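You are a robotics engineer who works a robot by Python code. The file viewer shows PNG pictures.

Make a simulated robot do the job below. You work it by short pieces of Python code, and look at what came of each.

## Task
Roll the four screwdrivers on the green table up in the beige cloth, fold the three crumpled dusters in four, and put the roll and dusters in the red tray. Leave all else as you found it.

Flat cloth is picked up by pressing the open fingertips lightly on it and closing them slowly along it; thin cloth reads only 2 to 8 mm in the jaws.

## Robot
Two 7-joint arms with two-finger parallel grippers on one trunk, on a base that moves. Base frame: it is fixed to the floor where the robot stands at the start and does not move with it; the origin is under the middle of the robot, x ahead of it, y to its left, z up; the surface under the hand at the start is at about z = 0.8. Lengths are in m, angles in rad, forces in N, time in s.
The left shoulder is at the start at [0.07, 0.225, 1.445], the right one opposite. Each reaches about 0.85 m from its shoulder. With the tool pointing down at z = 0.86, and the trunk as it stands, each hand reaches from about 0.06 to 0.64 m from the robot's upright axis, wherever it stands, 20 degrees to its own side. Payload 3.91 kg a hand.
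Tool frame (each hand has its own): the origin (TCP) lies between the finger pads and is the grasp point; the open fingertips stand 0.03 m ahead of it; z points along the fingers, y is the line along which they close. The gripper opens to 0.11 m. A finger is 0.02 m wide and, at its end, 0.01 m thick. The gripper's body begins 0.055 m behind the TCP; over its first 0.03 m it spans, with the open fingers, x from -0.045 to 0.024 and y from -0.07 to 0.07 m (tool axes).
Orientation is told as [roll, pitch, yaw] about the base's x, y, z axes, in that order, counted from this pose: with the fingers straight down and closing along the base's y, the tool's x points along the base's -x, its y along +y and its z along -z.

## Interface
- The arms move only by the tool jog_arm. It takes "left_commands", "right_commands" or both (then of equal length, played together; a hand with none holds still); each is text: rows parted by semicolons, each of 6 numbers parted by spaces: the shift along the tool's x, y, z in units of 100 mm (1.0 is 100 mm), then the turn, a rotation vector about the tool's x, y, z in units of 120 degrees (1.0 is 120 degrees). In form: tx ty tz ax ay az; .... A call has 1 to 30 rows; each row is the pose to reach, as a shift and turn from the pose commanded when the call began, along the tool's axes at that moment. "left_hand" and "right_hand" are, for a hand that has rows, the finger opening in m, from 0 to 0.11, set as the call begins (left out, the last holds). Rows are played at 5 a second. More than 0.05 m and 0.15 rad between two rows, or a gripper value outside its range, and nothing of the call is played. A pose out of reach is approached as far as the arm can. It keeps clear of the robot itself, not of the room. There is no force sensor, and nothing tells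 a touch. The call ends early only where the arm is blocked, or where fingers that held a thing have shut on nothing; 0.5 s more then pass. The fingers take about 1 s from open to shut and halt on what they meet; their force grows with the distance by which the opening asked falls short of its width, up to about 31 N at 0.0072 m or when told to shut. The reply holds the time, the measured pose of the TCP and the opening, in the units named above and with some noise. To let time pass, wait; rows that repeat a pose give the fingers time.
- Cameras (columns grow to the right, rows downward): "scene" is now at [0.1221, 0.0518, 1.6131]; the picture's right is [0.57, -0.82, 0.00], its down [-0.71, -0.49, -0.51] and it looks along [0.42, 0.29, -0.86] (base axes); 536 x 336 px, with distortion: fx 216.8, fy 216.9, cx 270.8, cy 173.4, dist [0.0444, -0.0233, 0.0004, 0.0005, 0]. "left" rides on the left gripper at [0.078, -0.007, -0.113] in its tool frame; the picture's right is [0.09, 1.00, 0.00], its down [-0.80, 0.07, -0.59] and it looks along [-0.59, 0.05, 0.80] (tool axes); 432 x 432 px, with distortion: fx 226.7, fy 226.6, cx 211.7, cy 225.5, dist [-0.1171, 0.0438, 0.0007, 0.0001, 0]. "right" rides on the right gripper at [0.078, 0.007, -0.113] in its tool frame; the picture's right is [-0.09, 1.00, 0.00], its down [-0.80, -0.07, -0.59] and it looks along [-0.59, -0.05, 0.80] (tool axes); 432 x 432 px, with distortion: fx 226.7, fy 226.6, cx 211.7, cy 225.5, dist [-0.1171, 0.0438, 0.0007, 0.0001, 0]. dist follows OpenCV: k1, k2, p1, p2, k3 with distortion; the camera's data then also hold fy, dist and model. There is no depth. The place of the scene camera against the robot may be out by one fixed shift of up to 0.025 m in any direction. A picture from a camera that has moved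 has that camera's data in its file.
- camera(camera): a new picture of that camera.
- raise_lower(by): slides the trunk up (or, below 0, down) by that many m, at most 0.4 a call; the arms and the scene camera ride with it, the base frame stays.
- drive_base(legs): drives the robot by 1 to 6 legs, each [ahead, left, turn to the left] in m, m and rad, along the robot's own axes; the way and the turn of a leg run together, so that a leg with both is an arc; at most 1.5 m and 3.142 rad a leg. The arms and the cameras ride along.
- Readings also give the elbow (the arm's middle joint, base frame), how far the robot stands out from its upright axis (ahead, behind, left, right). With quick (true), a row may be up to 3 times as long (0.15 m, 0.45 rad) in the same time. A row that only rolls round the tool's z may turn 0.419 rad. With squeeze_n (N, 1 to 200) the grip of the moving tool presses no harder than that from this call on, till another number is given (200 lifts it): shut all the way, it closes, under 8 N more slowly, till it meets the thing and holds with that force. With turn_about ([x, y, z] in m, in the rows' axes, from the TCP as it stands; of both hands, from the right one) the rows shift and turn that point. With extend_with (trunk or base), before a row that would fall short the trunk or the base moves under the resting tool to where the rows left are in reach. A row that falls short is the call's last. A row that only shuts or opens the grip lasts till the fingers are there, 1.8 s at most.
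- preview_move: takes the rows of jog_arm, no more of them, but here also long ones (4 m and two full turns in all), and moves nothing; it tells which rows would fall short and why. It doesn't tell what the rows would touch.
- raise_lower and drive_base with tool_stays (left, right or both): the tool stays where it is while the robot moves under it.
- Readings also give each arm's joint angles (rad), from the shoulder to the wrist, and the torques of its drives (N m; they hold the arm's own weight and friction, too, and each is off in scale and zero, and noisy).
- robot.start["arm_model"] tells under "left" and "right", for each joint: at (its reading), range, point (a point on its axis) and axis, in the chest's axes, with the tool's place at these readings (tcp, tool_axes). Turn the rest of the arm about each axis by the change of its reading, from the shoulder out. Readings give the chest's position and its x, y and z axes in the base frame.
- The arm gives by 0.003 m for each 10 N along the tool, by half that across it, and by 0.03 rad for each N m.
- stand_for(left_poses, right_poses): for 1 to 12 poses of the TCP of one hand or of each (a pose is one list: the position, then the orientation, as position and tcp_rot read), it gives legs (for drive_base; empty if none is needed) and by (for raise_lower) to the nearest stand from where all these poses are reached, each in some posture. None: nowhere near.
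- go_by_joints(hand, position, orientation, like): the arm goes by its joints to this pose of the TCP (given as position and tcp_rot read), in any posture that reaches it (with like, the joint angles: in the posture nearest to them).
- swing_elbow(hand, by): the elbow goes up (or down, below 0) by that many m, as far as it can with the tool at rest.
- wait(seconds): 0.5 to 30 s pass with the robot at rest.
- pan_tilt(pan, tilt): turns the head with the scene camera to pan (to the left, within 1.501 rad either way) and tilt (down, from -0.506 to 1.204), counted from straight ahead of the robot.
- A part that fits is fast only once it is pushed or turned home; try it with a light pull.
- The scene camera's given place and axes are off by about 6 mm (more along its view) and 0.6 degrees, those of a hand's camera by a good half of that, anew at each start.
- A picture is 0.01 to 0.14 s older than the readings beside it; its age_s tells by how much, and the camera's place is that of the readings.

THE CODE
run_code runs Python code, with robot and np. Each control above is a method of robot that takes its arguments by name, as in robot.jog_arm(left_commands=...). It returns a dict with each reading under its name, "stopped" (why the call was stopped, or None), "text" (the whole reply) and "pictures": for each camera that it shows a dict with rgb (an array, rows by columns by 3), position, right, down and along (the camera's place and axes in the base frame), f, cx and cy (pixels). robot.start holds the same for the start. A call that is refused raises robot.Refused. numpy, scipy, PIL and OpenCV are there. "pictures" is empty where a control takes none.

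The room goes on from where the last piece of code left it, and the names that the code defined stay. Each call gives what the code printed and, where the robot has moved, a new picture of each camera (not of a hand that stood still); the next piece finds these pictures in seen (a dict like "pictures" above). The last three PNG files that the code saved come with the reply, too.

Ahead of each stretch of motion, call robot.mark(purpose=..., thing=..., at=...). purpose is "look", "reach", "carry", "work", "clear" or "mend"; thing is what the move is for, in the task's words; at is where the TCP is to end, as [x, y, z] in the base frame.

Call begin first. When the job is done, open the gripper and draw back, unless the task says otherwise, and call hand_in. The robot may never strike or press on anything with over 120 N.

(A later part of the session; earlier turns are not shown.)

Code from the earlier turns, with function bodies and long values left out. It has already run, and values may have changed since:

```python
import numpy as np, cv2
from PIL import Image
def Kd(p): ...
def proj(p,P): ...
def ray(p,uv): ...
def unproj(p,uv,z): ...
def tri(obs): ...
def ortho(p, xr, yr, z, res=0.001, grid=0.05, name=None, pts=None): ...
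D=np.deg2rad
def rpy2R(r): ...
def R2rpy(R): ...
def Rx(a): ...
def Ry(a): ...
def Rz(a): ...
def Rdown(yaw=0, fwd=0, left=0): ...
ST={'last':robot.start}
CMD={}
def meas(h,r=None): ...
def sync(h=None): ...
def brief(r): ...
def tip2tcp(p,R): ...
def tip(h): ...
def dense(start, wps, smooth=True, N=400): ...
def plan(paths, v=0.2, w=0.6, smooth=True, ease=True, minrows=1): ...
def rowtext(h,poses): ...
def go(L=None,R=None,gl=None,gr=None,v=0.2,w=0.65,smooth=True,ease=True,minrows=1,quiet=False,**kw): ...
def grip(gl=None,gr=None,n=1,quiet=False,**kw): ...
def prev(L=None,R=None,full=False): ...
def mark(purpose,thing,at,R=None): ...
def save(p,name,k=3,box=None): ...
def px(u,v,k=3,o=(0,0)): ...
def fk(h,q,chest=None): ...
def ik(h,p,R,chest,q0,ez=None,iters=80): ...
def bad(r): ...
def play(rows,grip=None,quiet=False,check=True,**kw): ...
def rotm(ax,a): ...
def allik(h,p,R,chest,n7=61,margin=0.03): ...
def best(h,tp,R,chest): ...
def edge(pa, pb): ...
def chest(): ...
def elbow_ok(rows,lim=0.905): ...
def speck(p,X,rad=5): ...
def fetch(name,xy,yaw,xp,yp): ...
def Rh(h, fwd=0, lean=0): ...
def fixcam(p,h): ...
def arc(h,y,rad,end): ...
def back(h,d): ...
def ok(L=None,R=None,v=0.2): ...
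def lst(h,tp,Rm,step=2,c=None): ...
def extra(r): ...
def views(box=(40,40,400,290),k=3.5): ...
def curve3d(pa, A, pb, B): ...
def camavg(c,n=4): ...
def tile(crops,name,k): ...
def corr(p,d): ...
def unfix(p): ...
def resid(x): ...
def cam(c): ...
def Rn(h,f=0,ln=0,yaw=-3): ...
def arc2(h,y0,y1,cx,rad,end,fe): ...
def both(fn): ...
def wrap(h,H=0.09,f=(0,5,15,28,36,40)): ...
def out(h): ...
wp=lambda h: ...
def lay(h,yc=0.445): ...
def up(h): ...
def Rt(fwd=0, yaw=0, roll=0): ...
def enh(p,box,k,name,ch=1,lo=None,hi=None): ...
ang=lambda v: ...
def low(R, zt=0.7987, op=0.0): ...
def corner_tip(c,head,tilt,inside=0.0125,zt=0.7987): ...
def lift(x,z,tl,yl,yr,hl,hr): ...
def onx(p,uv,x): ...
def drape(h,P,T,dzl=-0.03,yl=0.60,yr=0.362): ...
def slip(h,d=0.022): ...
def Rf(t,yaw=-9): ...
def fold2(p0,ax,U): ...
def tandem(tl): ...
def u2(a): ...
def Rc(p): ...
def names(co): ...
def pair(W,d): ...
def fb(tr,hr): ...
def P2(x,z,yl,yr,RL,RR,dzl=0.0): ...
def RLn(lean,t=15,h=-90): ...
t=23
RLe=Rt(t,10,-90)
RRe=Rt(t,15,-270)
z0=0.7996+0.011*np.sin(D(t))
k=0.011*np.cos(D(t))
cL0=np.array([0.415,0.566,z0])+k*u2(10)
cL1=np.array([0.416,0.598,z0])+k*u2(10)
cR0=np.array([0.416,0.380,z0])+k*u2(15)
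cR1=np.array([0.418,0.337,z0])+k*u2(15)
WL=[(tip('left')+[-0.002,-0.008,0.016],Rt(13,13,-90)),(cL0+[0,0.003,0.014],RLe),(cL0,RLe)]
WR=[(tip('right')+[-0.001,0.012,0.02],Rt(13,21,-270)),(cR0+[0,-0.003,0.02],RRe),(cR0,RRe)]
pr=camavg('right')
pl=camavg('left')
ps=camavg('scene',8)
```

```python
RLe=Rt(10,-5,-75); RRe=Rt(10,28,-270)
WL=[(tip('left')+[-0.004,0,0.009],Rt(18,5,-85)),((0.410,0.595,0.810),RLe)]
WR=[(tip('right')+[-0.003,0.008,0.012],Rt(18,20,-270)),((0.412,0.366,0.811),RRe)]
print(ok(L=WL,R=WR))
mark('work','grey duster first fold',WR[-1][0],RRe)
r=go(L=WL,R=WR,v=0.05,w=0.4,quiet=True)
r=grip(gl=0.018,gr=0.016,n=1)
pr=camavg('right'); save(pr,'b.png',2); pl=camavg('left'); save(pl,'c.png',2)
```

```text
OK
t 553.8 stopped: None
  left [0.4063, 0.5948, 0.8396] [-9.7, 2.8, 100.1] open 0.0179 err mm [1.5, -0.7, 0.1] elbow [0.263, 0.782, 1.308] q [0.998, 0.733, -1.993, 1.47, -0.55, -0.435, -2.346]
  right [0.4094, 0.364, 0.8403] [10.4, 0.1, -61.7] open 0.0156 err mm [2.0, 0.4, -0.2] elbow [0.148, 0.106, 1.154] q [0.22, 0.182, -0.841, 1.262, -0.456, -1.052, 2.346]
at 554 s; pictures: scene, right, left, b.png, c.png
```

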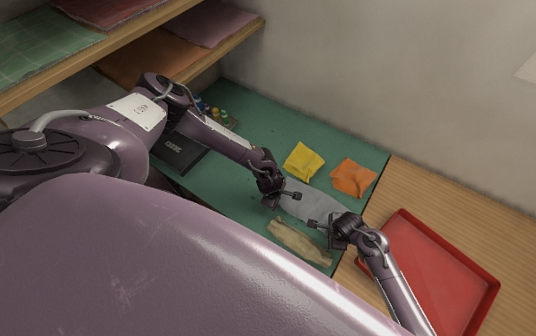

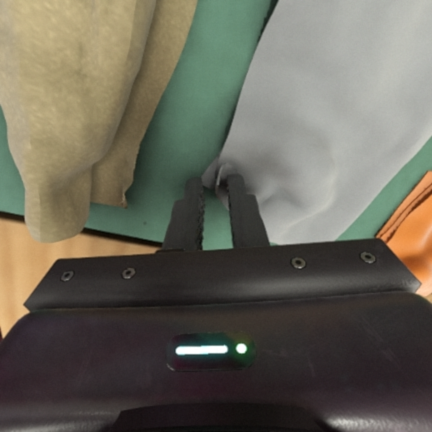

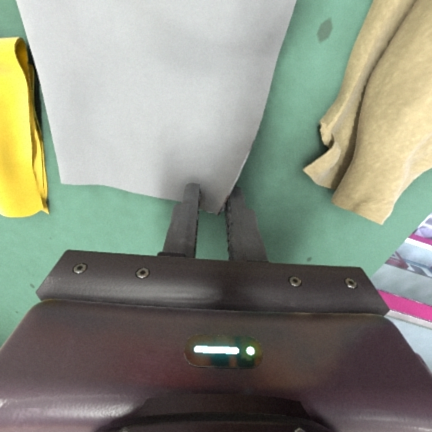

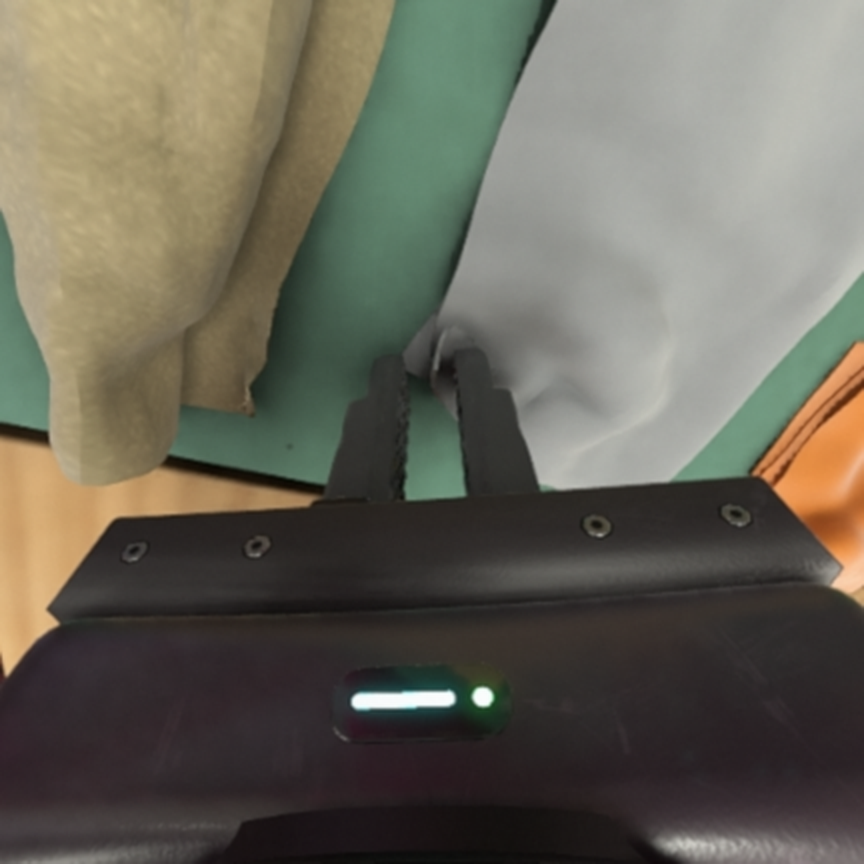

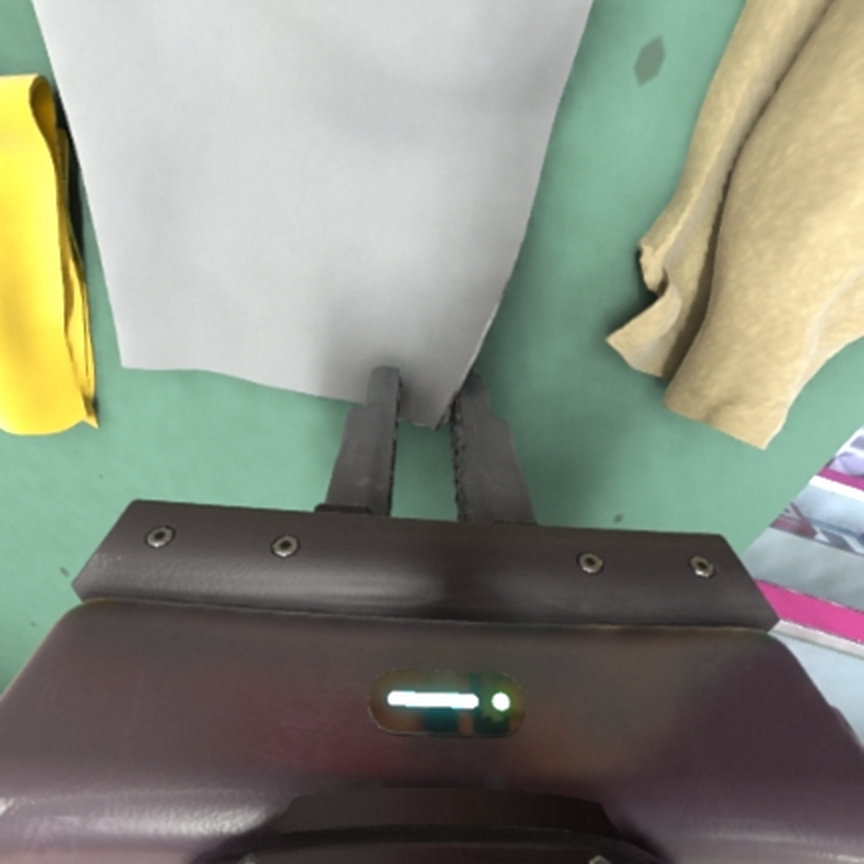

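```python
for cz in (1.44,1.40,1.36):
    c=chest().copy(); c[2]=cz
    print(cz,'grasp L',best('left',np.array([0.417,0.37,0.7986]),Rt(-1,35),c),'R',[best('right',np.array([0.538,0.33,0.803]),Rt(t,h,-270),c) for t,h in [(20,90),(28,90),(28,75)]])
    print('    pull L',best('left',np.array([0.42,0.31,0.93]),Rt(0,35),c),'end L',best('left',np.array([0.42,0.49,0.812]),Rx(-40)@Rt(0,45),c),'R',[best('right',np.array([0.535,y,0.815]),Rt(t,h,rl),c) for y,t,h,rl in [(0.49,25,70,-250),(0.49,30,55,-235),(0.52,35,55,-235),(0.56,45,50,-230),(0.59,50,50,-230)]])
```

```text
1.44 grasp L m0.48 z1.20 R ['m0.37 z1.27', 'm0.38 z1.26', 'm0.59 z1.26']
    pull L m0.31 z1.34 end L m0.94 z1.26 R ['m0.03 z1.23', 'm0.26 z1.24', 'm0.18 z1.22', '   --   ', '   --   ']
1.4 grasp L m0.46 z1.13 R ['m0.54 z1.24', 'm0.60 z1.25', 'm0.73 z1.22']
    pull L m0.35 z1.35 end L m0.85 z1.23 R ['m0.25 z1.20', 'm0.40 z1.19', 'm0.35 z1.19', 'm0.28 z1.17', 'm0.15 z1.18']
1.36 grasp L m0.43 z1.26 R ['m0.64 z1.23', 'm0.72 z1.23', 'm0.68 z1.19']
    pull L m0.32 z1.37 end L m0.87 z1.23 R ['m0.37 z1.19', 'm0.48 z1.16', 'm0.44 z1.15', 'm0.39 z1.15', 'm0.30 z1.15']
at 554 s; pictures: none, as the robot has not moved
```

```python
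aL=np.array([0.415,0.372,0.94]); aR=np.array([0.54,0.305,0.94])
WL=[(tip('left')+[-0.008,0.012,0.006],CMD['left'][1]),((0.405,0.60,0.87),Rt(8,0,-60)),((0.41,0.50,0.93),Rt(4,15,-25)),(aL,Rt(0,35))]
WR=[(tip('right')+[-0.017,-0.014,0.001],CMD['right'][1]),((0.41,0.325,0.88),Rt(12,40,-270)),((0.49,0.30,0.935),Rt(22,70,-270)),(aR,Rt(28,90,-270))]
print(ok(L=WL,R=WR), elbow_ok(plan({'left':WL})['left'][::3]))
```

```text
OK 0.8137602224467433
at 554 s; pictures: scene
```

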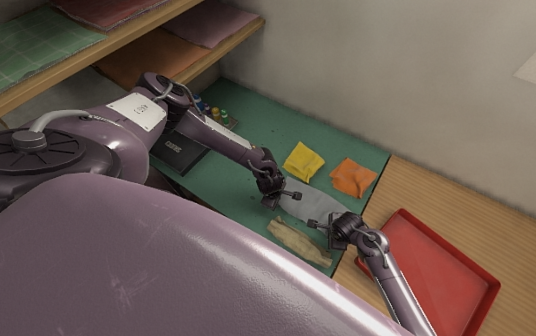

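```python
mark('reach','grey duster right-end corners',aL-[0,0,0.075],Rt(0,35))
r=go(L=WL,R=WR,v=0.18,w=0.68,quiet=True)
r=robot.raise_lower(by=-0.075); ST['last']=r; sync(); brief(r); print(chest(),tip('left'),tip('right'))
ps=camavg('scene',6); save(ps,'a.png',2.5); pl=camavg('left'); save(pl,'c.png',2); pr=camavg('right'); save(pr,'b.png',2)
```

```text
t 559.7 stopped: None
  left [0.4166, 0.3712, 0.8957] [0.0, 0.4, -144.8] open 0.0179 err mm [0.0, 0.0, 0.0] elbow [0.339, 0.638, 1.239] q [1.136, 0.209, -1.693, 1.405, -1.285, -0.394, 0.208]
  right [0.5418, 0.2909, 0.8913] [28.3, -0.2, 0.1] open 0.0156 err mm [0.0, 0.0, 0.0] elbow [0.26, 0.081, 1.143] q [0.642, 0.246, -0.482, 0.942, -1.326, -0.599, 1.576]
[0.0063 0.3688 1.3666] [0.41677157 0.37132109 0.86570073] [0.5418772  0.30512473 0.86488691]
at 560 s; pictures: scene, right, left, a.png, c.png, b.png
```

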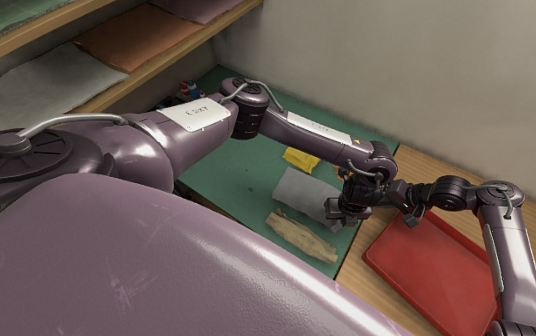

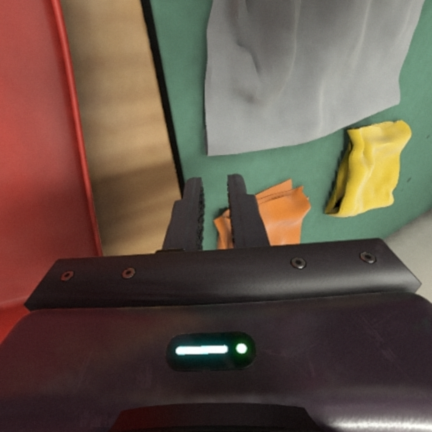

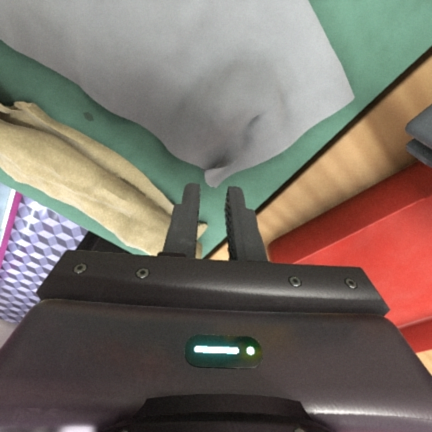

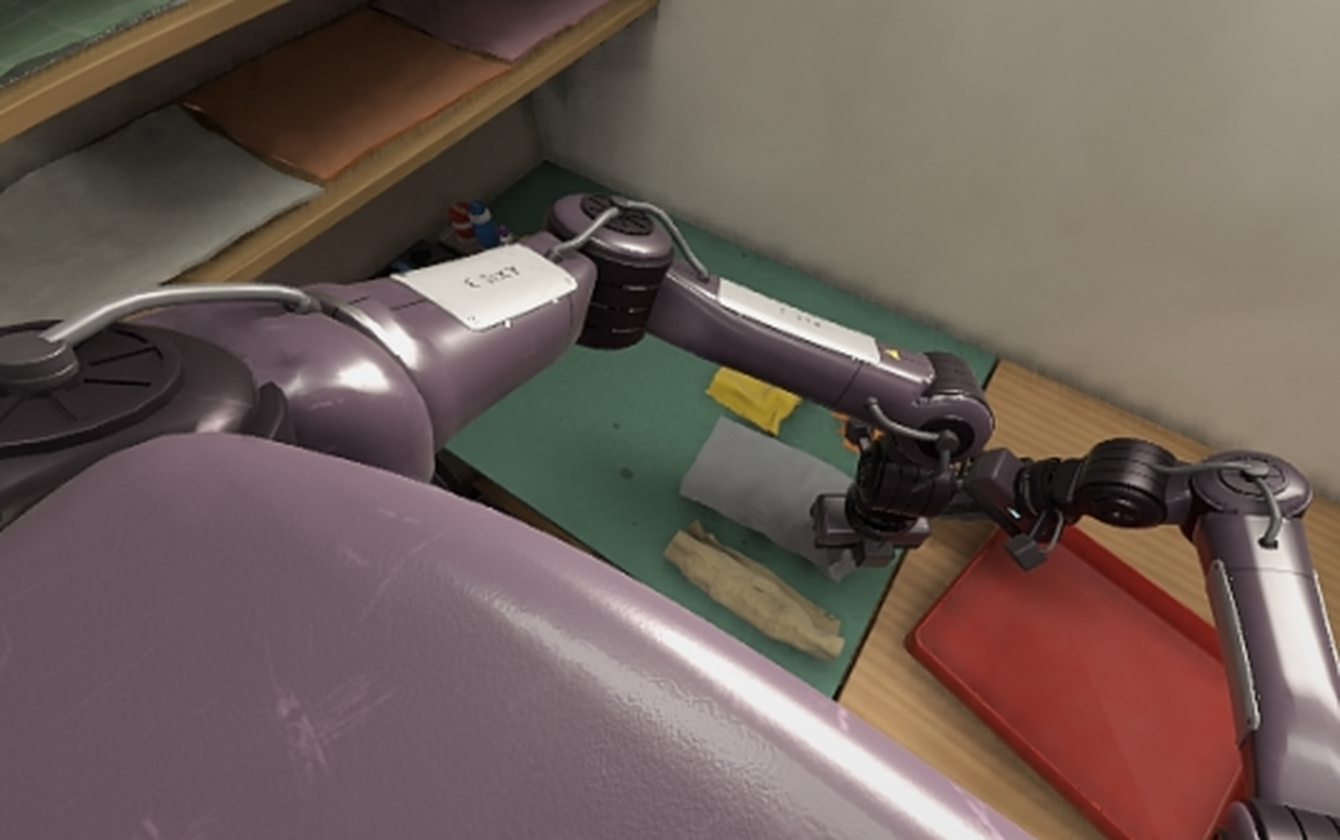

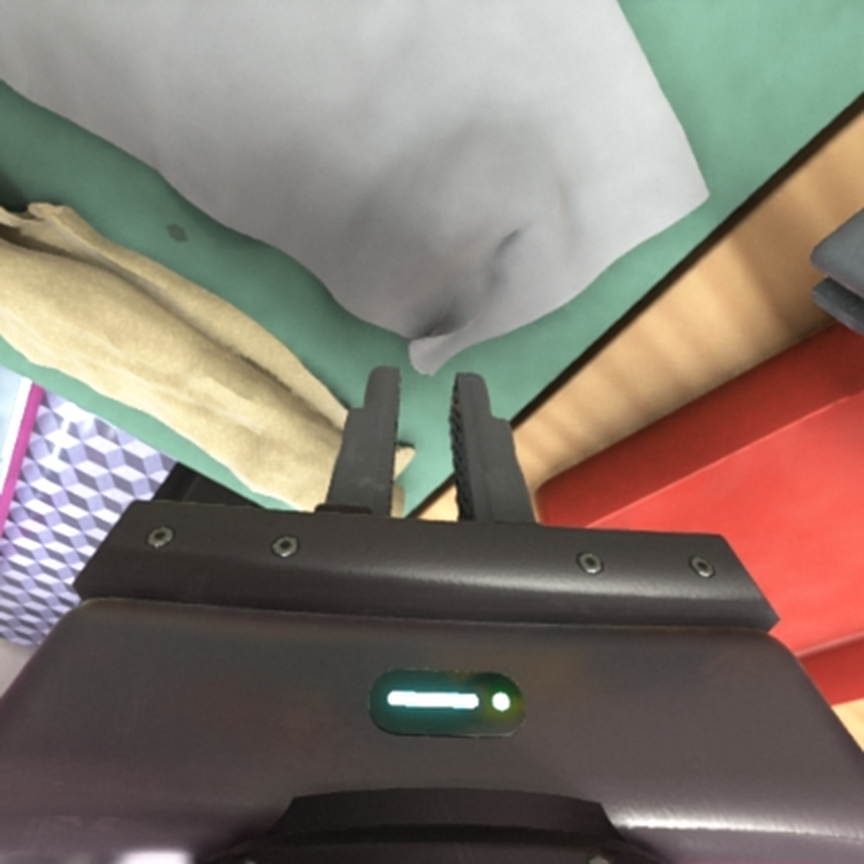

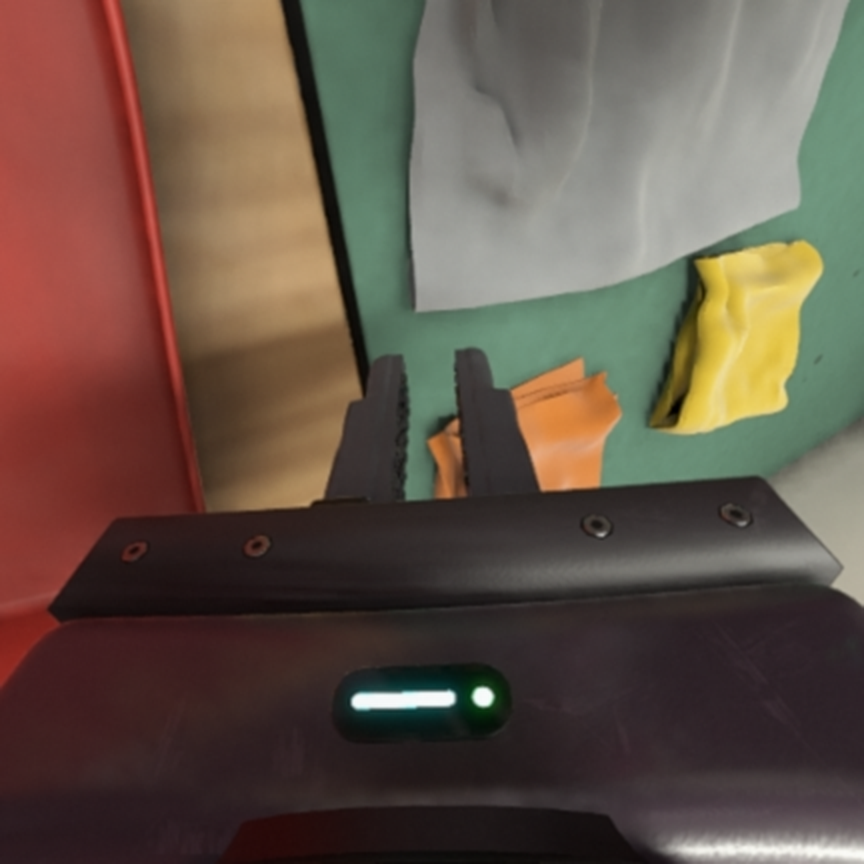

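```python
cF,e=tri([(pl,px(709,195,2)),(pr,px(415,313,2))]); print(cF,e)
print(unproj(pl,[px(430,374,2),px(412,342,2),px(335,297,2),px(470,347,2),px(560,305,2)],0.805).round(3))
print(tri([(pl,px(420,345,2)),(ps,px(838,582,2.5))]))
print((proj(pl,[[0.404,0.36,0.802]])+0.5)*2)
enh(pl,(150,110,290,210),7,'a.png'); enh(ps,(305,195,375,250),14,'b.png')
```

```text
[0.53716223 0.32579516 0.81308937] [np.float64(0.0005), np.float64(0.0005)]
[[0.401 0.356 0.805]
 [0.409 0.373 0.805]
 [0.403 0.414 0.805]
 [0.425 0.35  0.805]
 [0.467 0.333 0.805]]
(array([0.40960432, 0.36188977, 0.80046081]), [np.float64(0.0061), np.float64(0.0061)])
[[427.1161281  362.89957031]]
at 560 s; pictures: a.png, b.png
```

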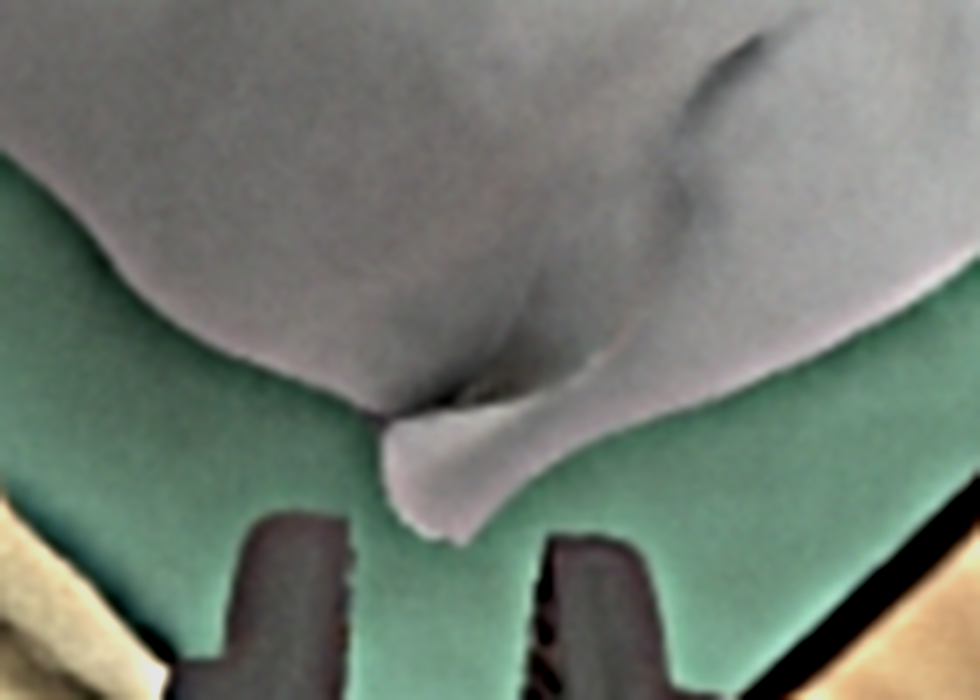

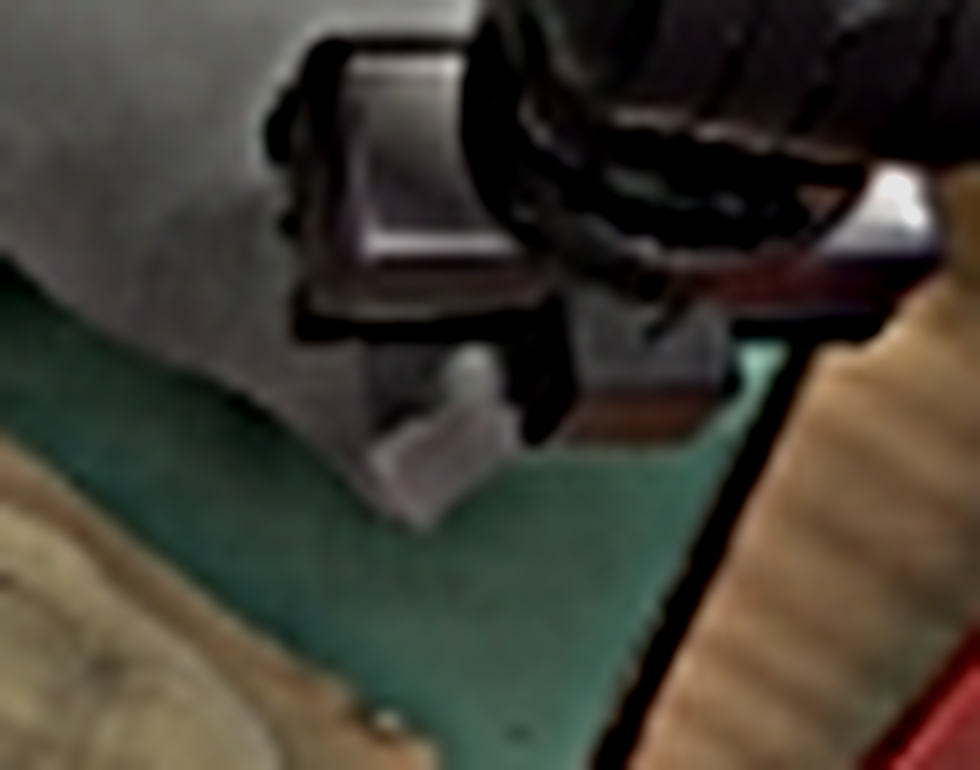

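```python
RL=Rt(-1,40); gL=np.array([0.404,0.36,0.7986])+0.017*u2(38)
RR=Rt(19,86,-270); gR=np.array([0.529,0.338,0.8046])
print(ok(L=[(gL,RL)],R=[(gR,RR)]))
def LX(a,h=42): return Rx(-a)@Rt(0,h)
FL_=[(gL,RL),((0.417,0.345,0.86),LX(4)),((0.416,0.335,0.92),LX(10)),((0.416,0.41,0.935),LX(25)),((0.416,0.48,0.885),LX(38)),((0.416,0.52,0.825),LX(44))]
FR_=[(gR,RR),((0.531,0.318,0.865),Rt(20,84,-270)),((0.532,0.318,0.925),Rt(22,80,-268)),((0.533,0.40,0.94),Rt(26,70,-258)),((0.533,0.48,0.89),Rt(32,60,-248)),((0.533,0.53,0.83),Rt(38,56,-244))]
for k in range(2,7): print(k,ok(L=FL_[:k],R=FR_[:k]))
```

```text
OK
2 OK
3 OK
4 OK
5 OK
6 OK
at 560 s; pictures: scene
```

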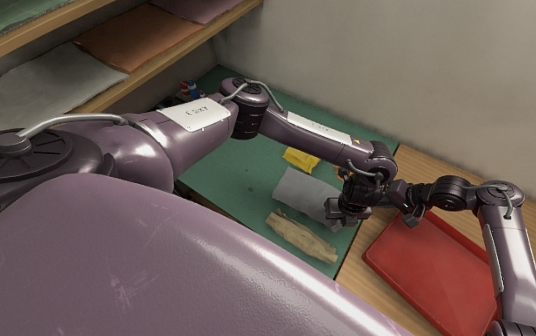

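```python
mark('reach','grey duster right-end corners',gL,RL)
r=go(L=[(gL+[0,0,0.03],RL),(gL,RL)],R=[(gR+[0,-0.006,0.026],RR),(gR,RR)],gl=0.084,gr=0.03,v=0.05)
pl=camavg('left'); pr=camavg('right')
a=np.concatenate([pl['rgb'][90:290,110:330],pr['rgb'][90:290,110:330]],1)
r=grip(gl=0,gr=0,n=2,squeeze_n=15)
pl=camavg('left'); pr=camavg('right')
b=np.concatenate([pl['rgb'][90:290,110:330],pr['rgb'][90:290,110:330]],1)
Image.fromarray(np.concatenate([a,b],0)).resize((1320,1200),Image.LANCZOS).save('a.png')
```

```text
t 561.9 stopped: None
  left [0.4182, 0.3713, 0.8316] [0.3, -1.0, -140.0] open 0.0835 err mm [0.4, 0.5, 3.0] elbow [0.325, 0.623, 1.211] q [1.031, 0.159, -1.737, 1.199, -1.124, -0.389, 0.117]
  right [0.5279, 0.3282, 0.8366] [18.7, -0.2, -3.8] open 0.0299 err mm [-0.4, -0.1, 3.6] elbow [0.257, 0.113, 1.134] q [0.62, 0.147, -0.628, 0.866, -1.093, -0.737, 1.58]
t 566.5 stopped: None
  left [0.4215, 0.3675, 0.8322] [1.2, -1.1, -140.0] open 0.0101 err mm [3.7, -3.3, 3.6] elbow [0.325, 0.624, 1.211] q [1.031, 0.164, -1.731, 1.206, -1.108, -0.391, 0.11]
  right [0.527, 0.3293, 0.8345] [19.1, 0.0, -3.8] open 0.0062 err mm [-1.3, 1.0, 1.5] elbow [0.256, 0.113, 1.132] q [0.614, 0.145, -0.627, 0.867, -1.091, -0.731, 1.578]
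at 567 s; pictures: scene, right, left, a.png
```

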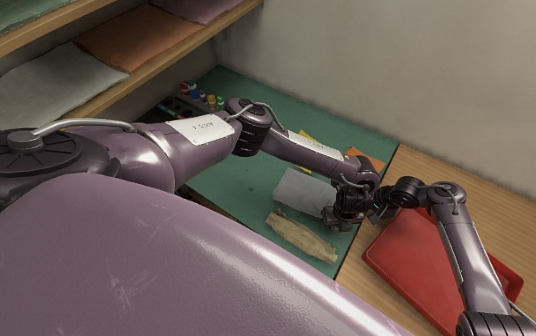

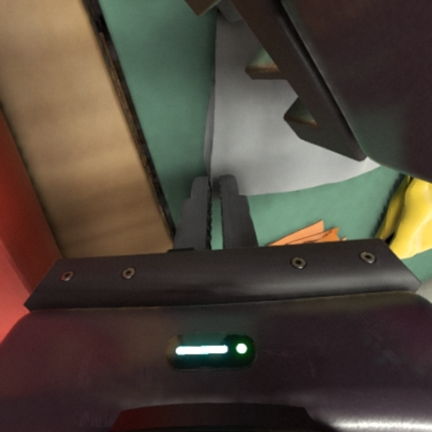

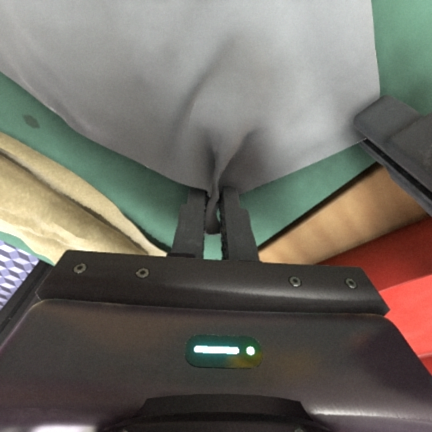

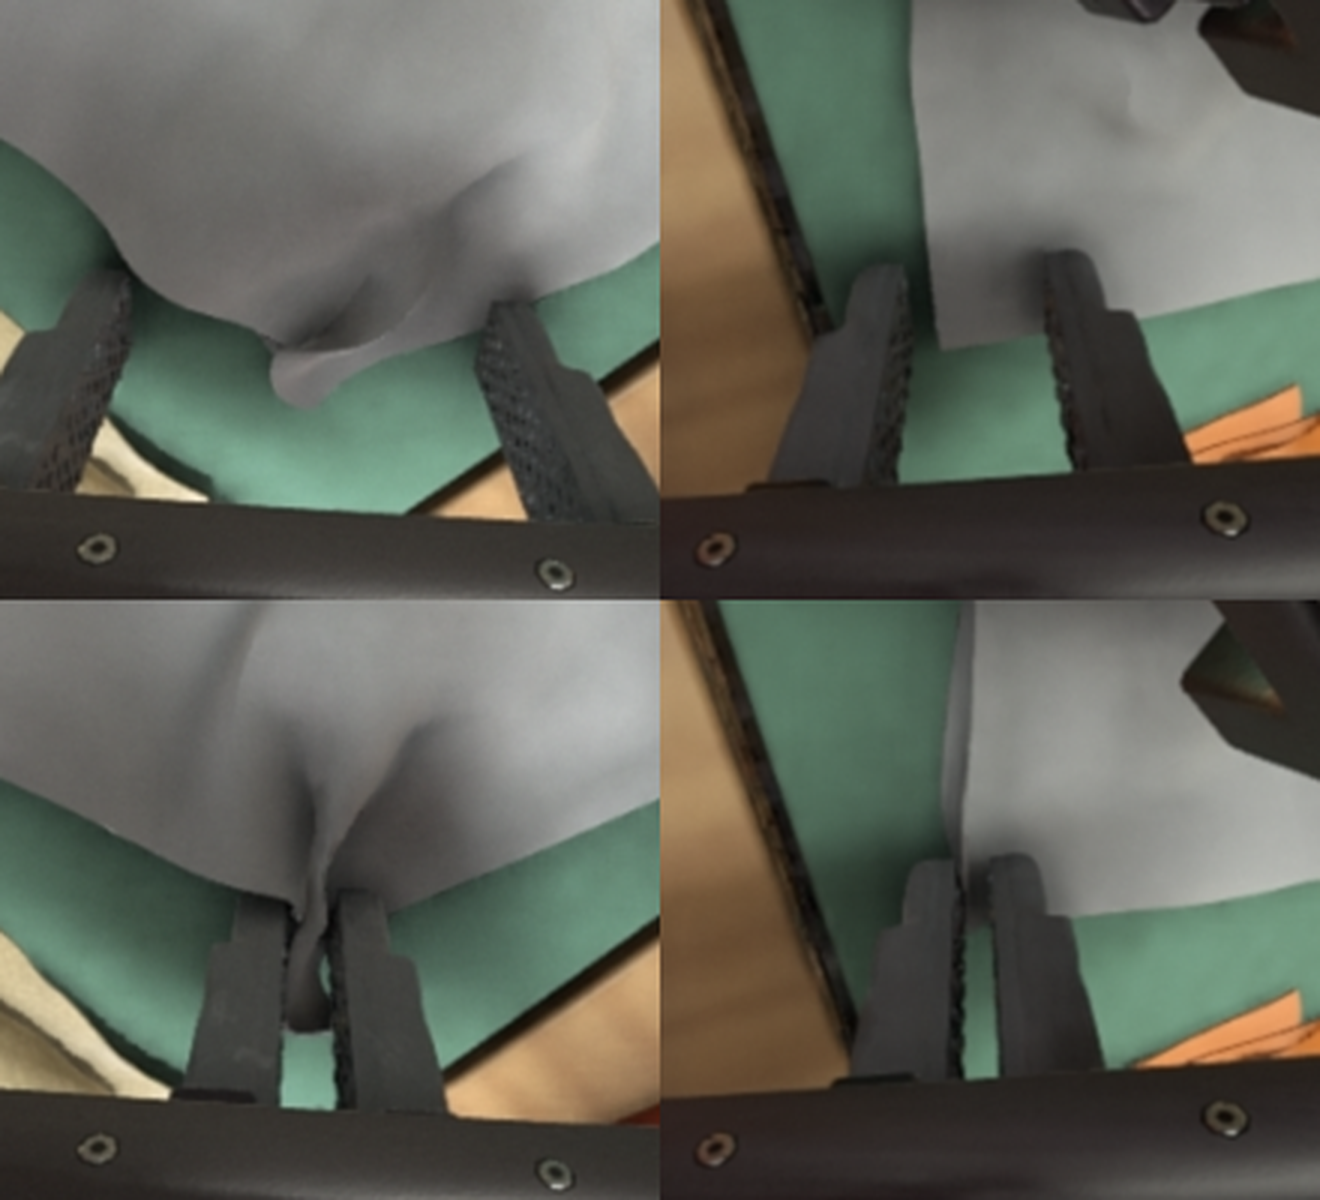

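```python
r=grip(gl=0,gr=0,n=2,squeeze_n=26)
pl=camavg('left'); pr=camavg('right')
a=np.concatenate([pl['rgb'][90:290,110:330],pr['rgb'][90:290,110:330]],1)
mark('work','grey duster second fold',(0.531,0.325,0.855),RR)
r=go(L=[((0.419,0.358,0.85),LX(3))],R=[((0.531,0.326,0.855),Rt(20,85,-270))],v=0.06)
pl=camavg('left'); pr=camavg('right')
b=np.concatenate([pl['rgb'][90:290,110:330],pr['rgb'][90:290,110:330]],1)
Image.fromarray(np.concatenate([a,b],0)).resize((1320,1200),Image.LANCZOS).save('a.png')
ps=camavg('scene',8); enh(ps,(270,160,400,260),8,'b.png')
```

```text
t 567.5 stopped: None
  left [0.4222, 0.3675, 0.8324] [1.3, -0.9, -139.8] open 0.0044 err mm [4.4, -3.3, 3.8] elbow [0.325, 0.624, 1.211] q [1.031, 0.162, -1.731, 1.204, -1.108, -0.393, 0.112]
  right [0.5267, 0.3301, 0.8352] [19.5, 0.2, -3.6] open 0.0053 err mm [-1.6, 1.8, 2.2] elbow [0.257, 0.114, 1.133] q [0.618, 0.143, -0.623, 0.86, -1.098, -0.724, 1.574]
t 569.2 stopped: None
  left [0.4228, 0.3589, 0.8805] [3.1, -1.9, -138.0] open 0.0035 err mm [3.8, -0.7, 0.5] elbow [0.331, 0.639, 1.225] q [1.08, 0.215, -1.658, 1.356, -1.203, -0.41, 0.232]
  right [0.5261, 0.3188, 0.8813] [19.9, 0.6, -4.2] open 0.0021 err mm [-4.0, 3.0, -1.9] elbow [0.254, 0.099, 1.133] q [0.606, 0.188, -0.545, 1.025, -1.285, -0.782, 1.744]
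at 569 s; pictures: scene, right, left, a.png, b.png
```

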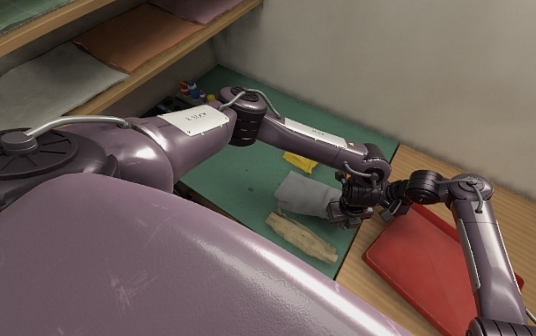

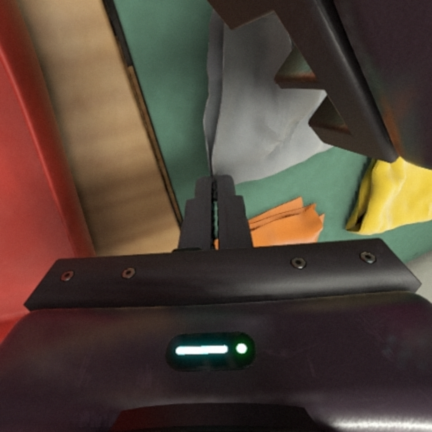

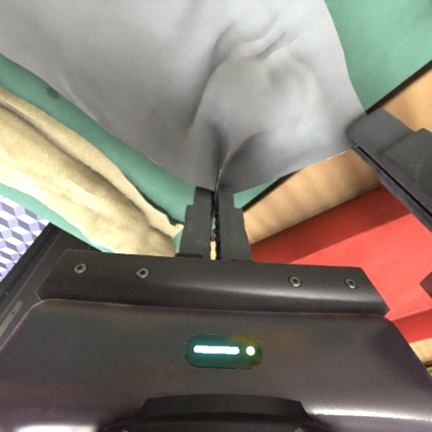

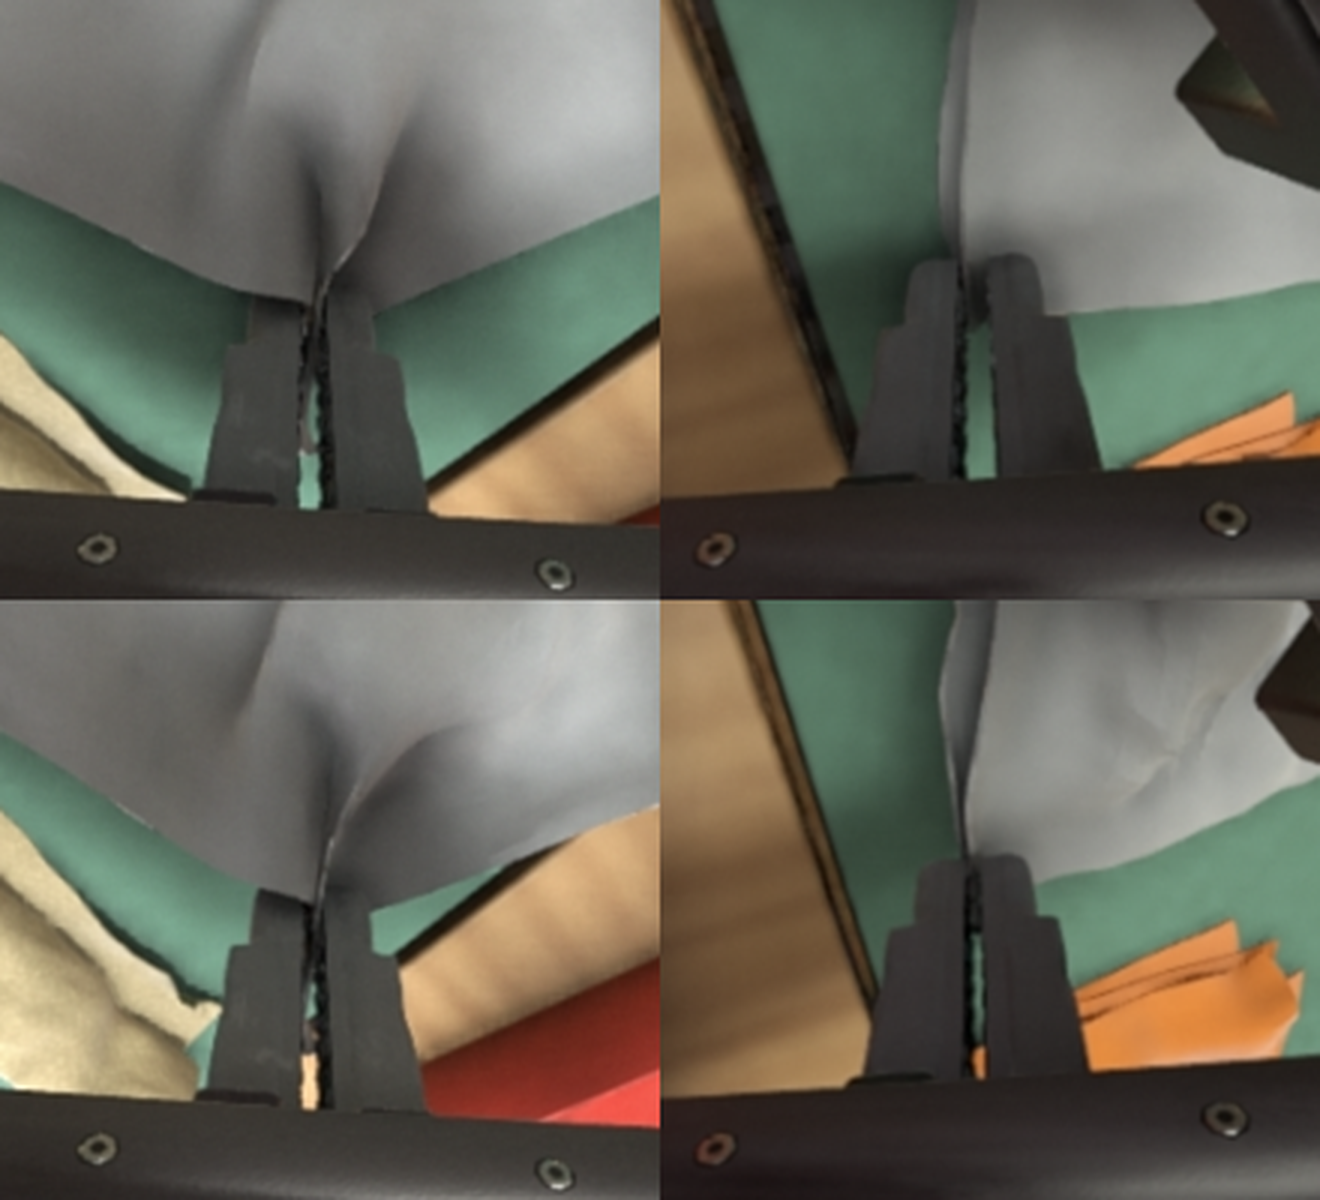

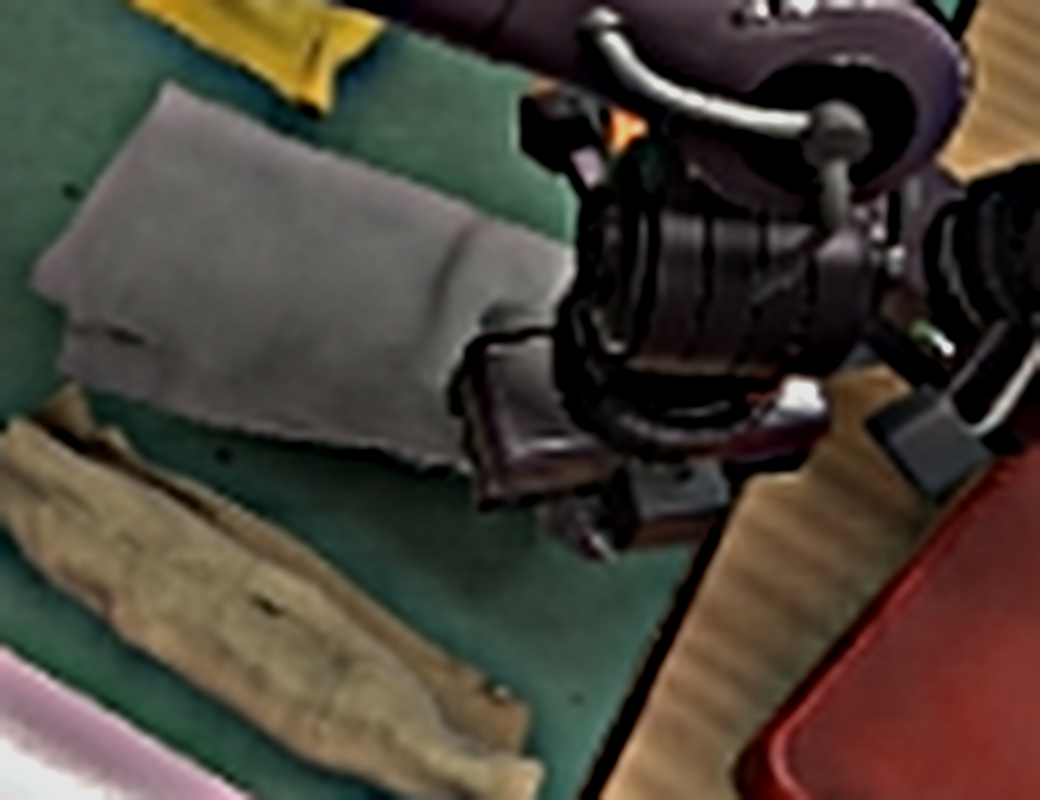

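```python
o=(270,160)
print(unproj(ps,[px(33,282,8,o),px(62,367,8,o),px(70,310,8,o),px(172,85,8,o),px(200,420,8,o)],0.803).round(3))
ortho(ps,(0.32,0.62),(0.36,0.68),0.803,res=0.0003,grid=0.02,name='a.png')
save(pl,'b.png',2.2); save(pr,'c.png',2.2)
```

```text
[[0.407 0.603 0.803]
 [0.38  0.568 0.803]
 [0.405 0.581 0.803]
 [0.534 0.607 0.803]
 [0.394 0.504 0.803]]
at 569 s; pictures: a.png, b.png, c.png
```

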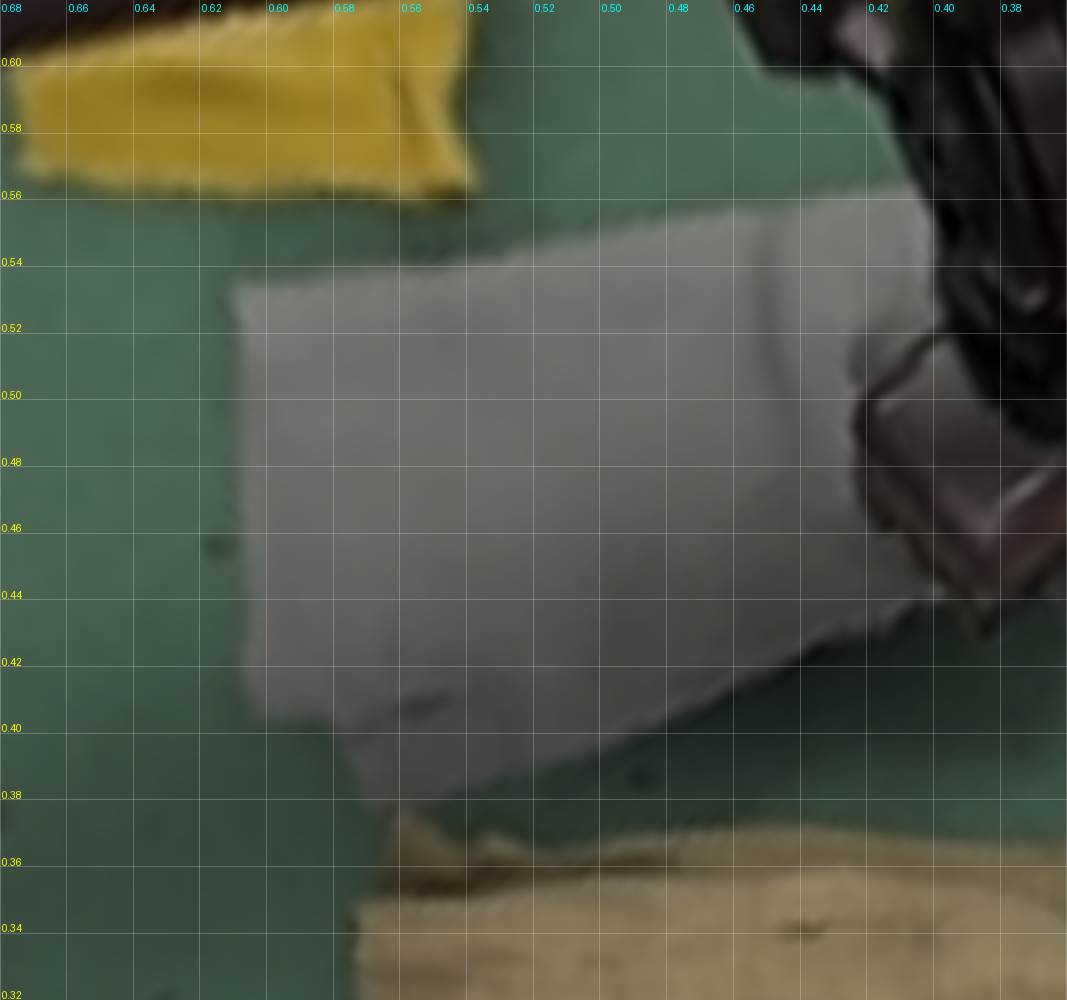

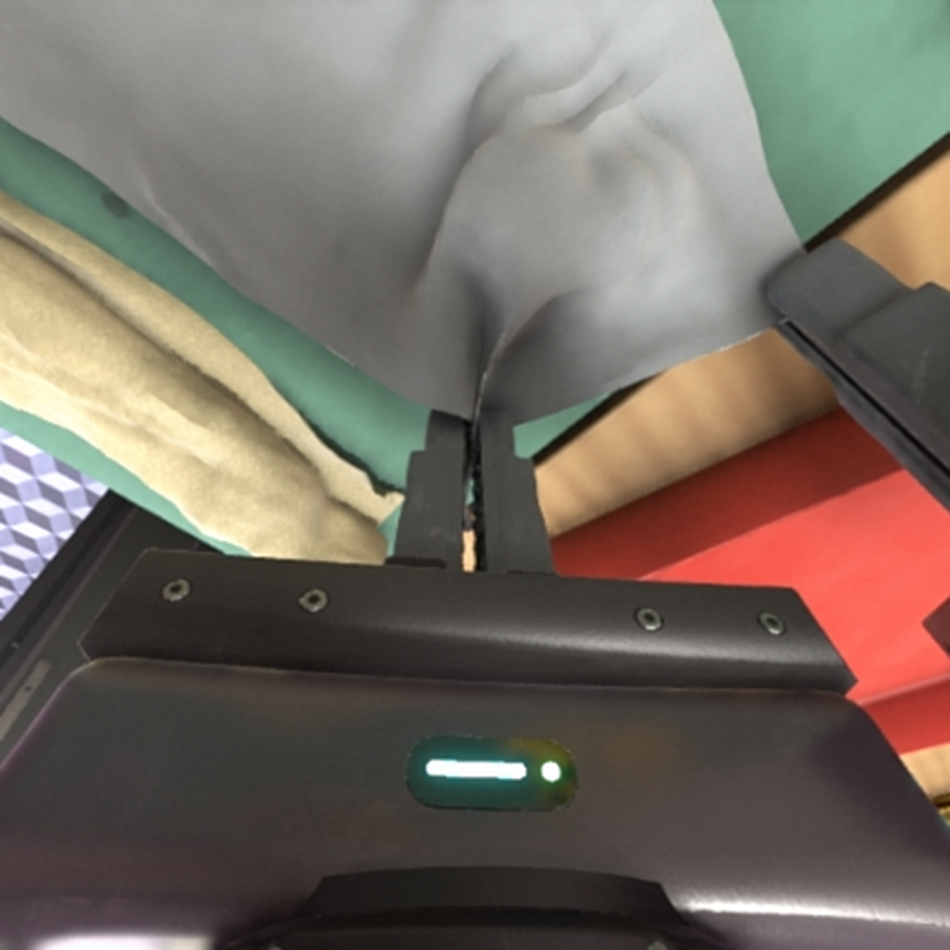

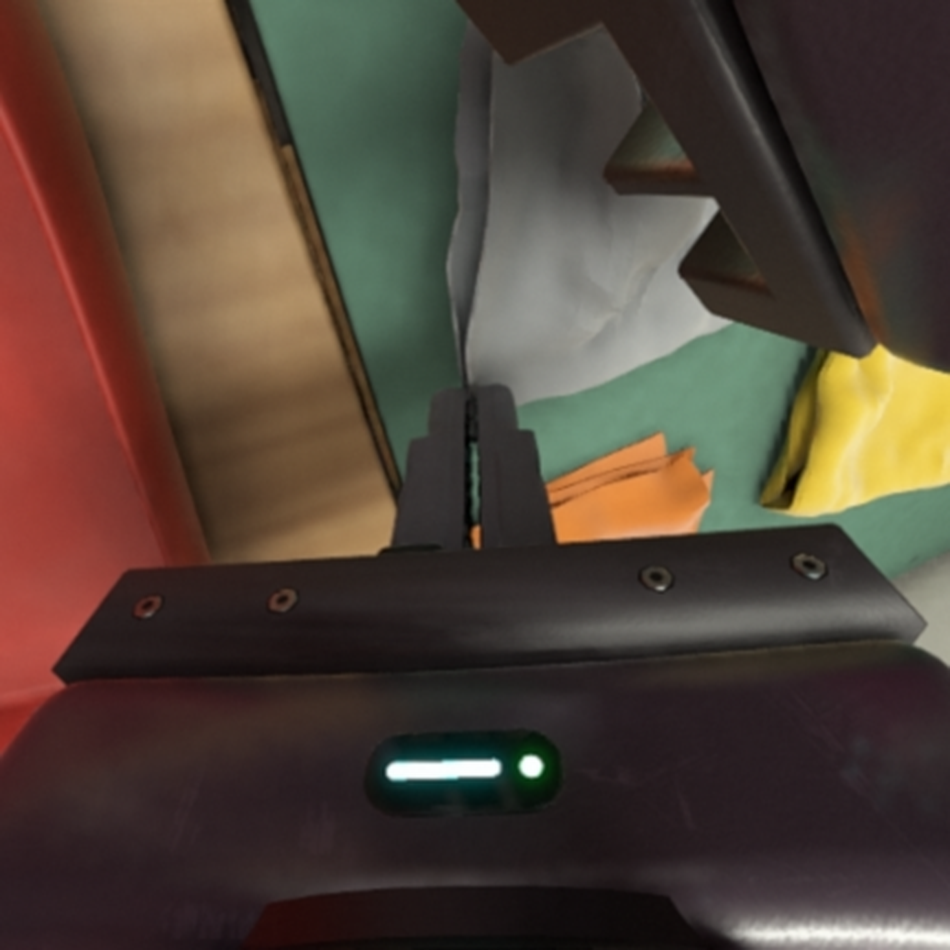

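```python
WL=[((0.429,0.335,0.875),LX(4,44)),((0.436,0.285,0.905),LX(4,48))]
WR=[((0.528,0.310,0.878),Rt(21,85,-270)),((0.535,0.268,0.907),Rt(23,85,-270))]
print(ok(L=WL,R=WR))
mark('work','grey duster second fold',WR[-1][0],WR[-1][1])
r=go(L=WL,R=WR,v=0.07)
ps=camavg('scene',8); ortho(ps,(0.32,0.62),(0.3,0.66),0.803,res=0.00035,grid=0.02,name='a.png')
pl=camavg('left'); save(pl,'b.png',2.2); pr=camavg('right'); save(pr,'c.png',2.2)
```

```text
OK
t 571.3 stopped: None
  left [0.4363, 0.2877, 0.9349] [2.9, -3.1, -132.1] open 0.0035 err mm [0.3, 0.6, -0.0] elbow [0.349, 0.577, 1.256] q [1.199, 0.005, -1.639, 1.229, -1.3, -0.304, 0.443]
  right [0.5332, 0.2566, 0.9347] [22.7, 0.2, -5.0] open 0.0021 err mm [-0.8, 0.3, 0.1] elbow [0.259, 0.037, 1.159] q [0.679, 0.407, -0.614, 1.196, -1.431, -0.546, 1.93]
at 571 s; pictures: scene, right, left, a.png, b.png, c.png
```

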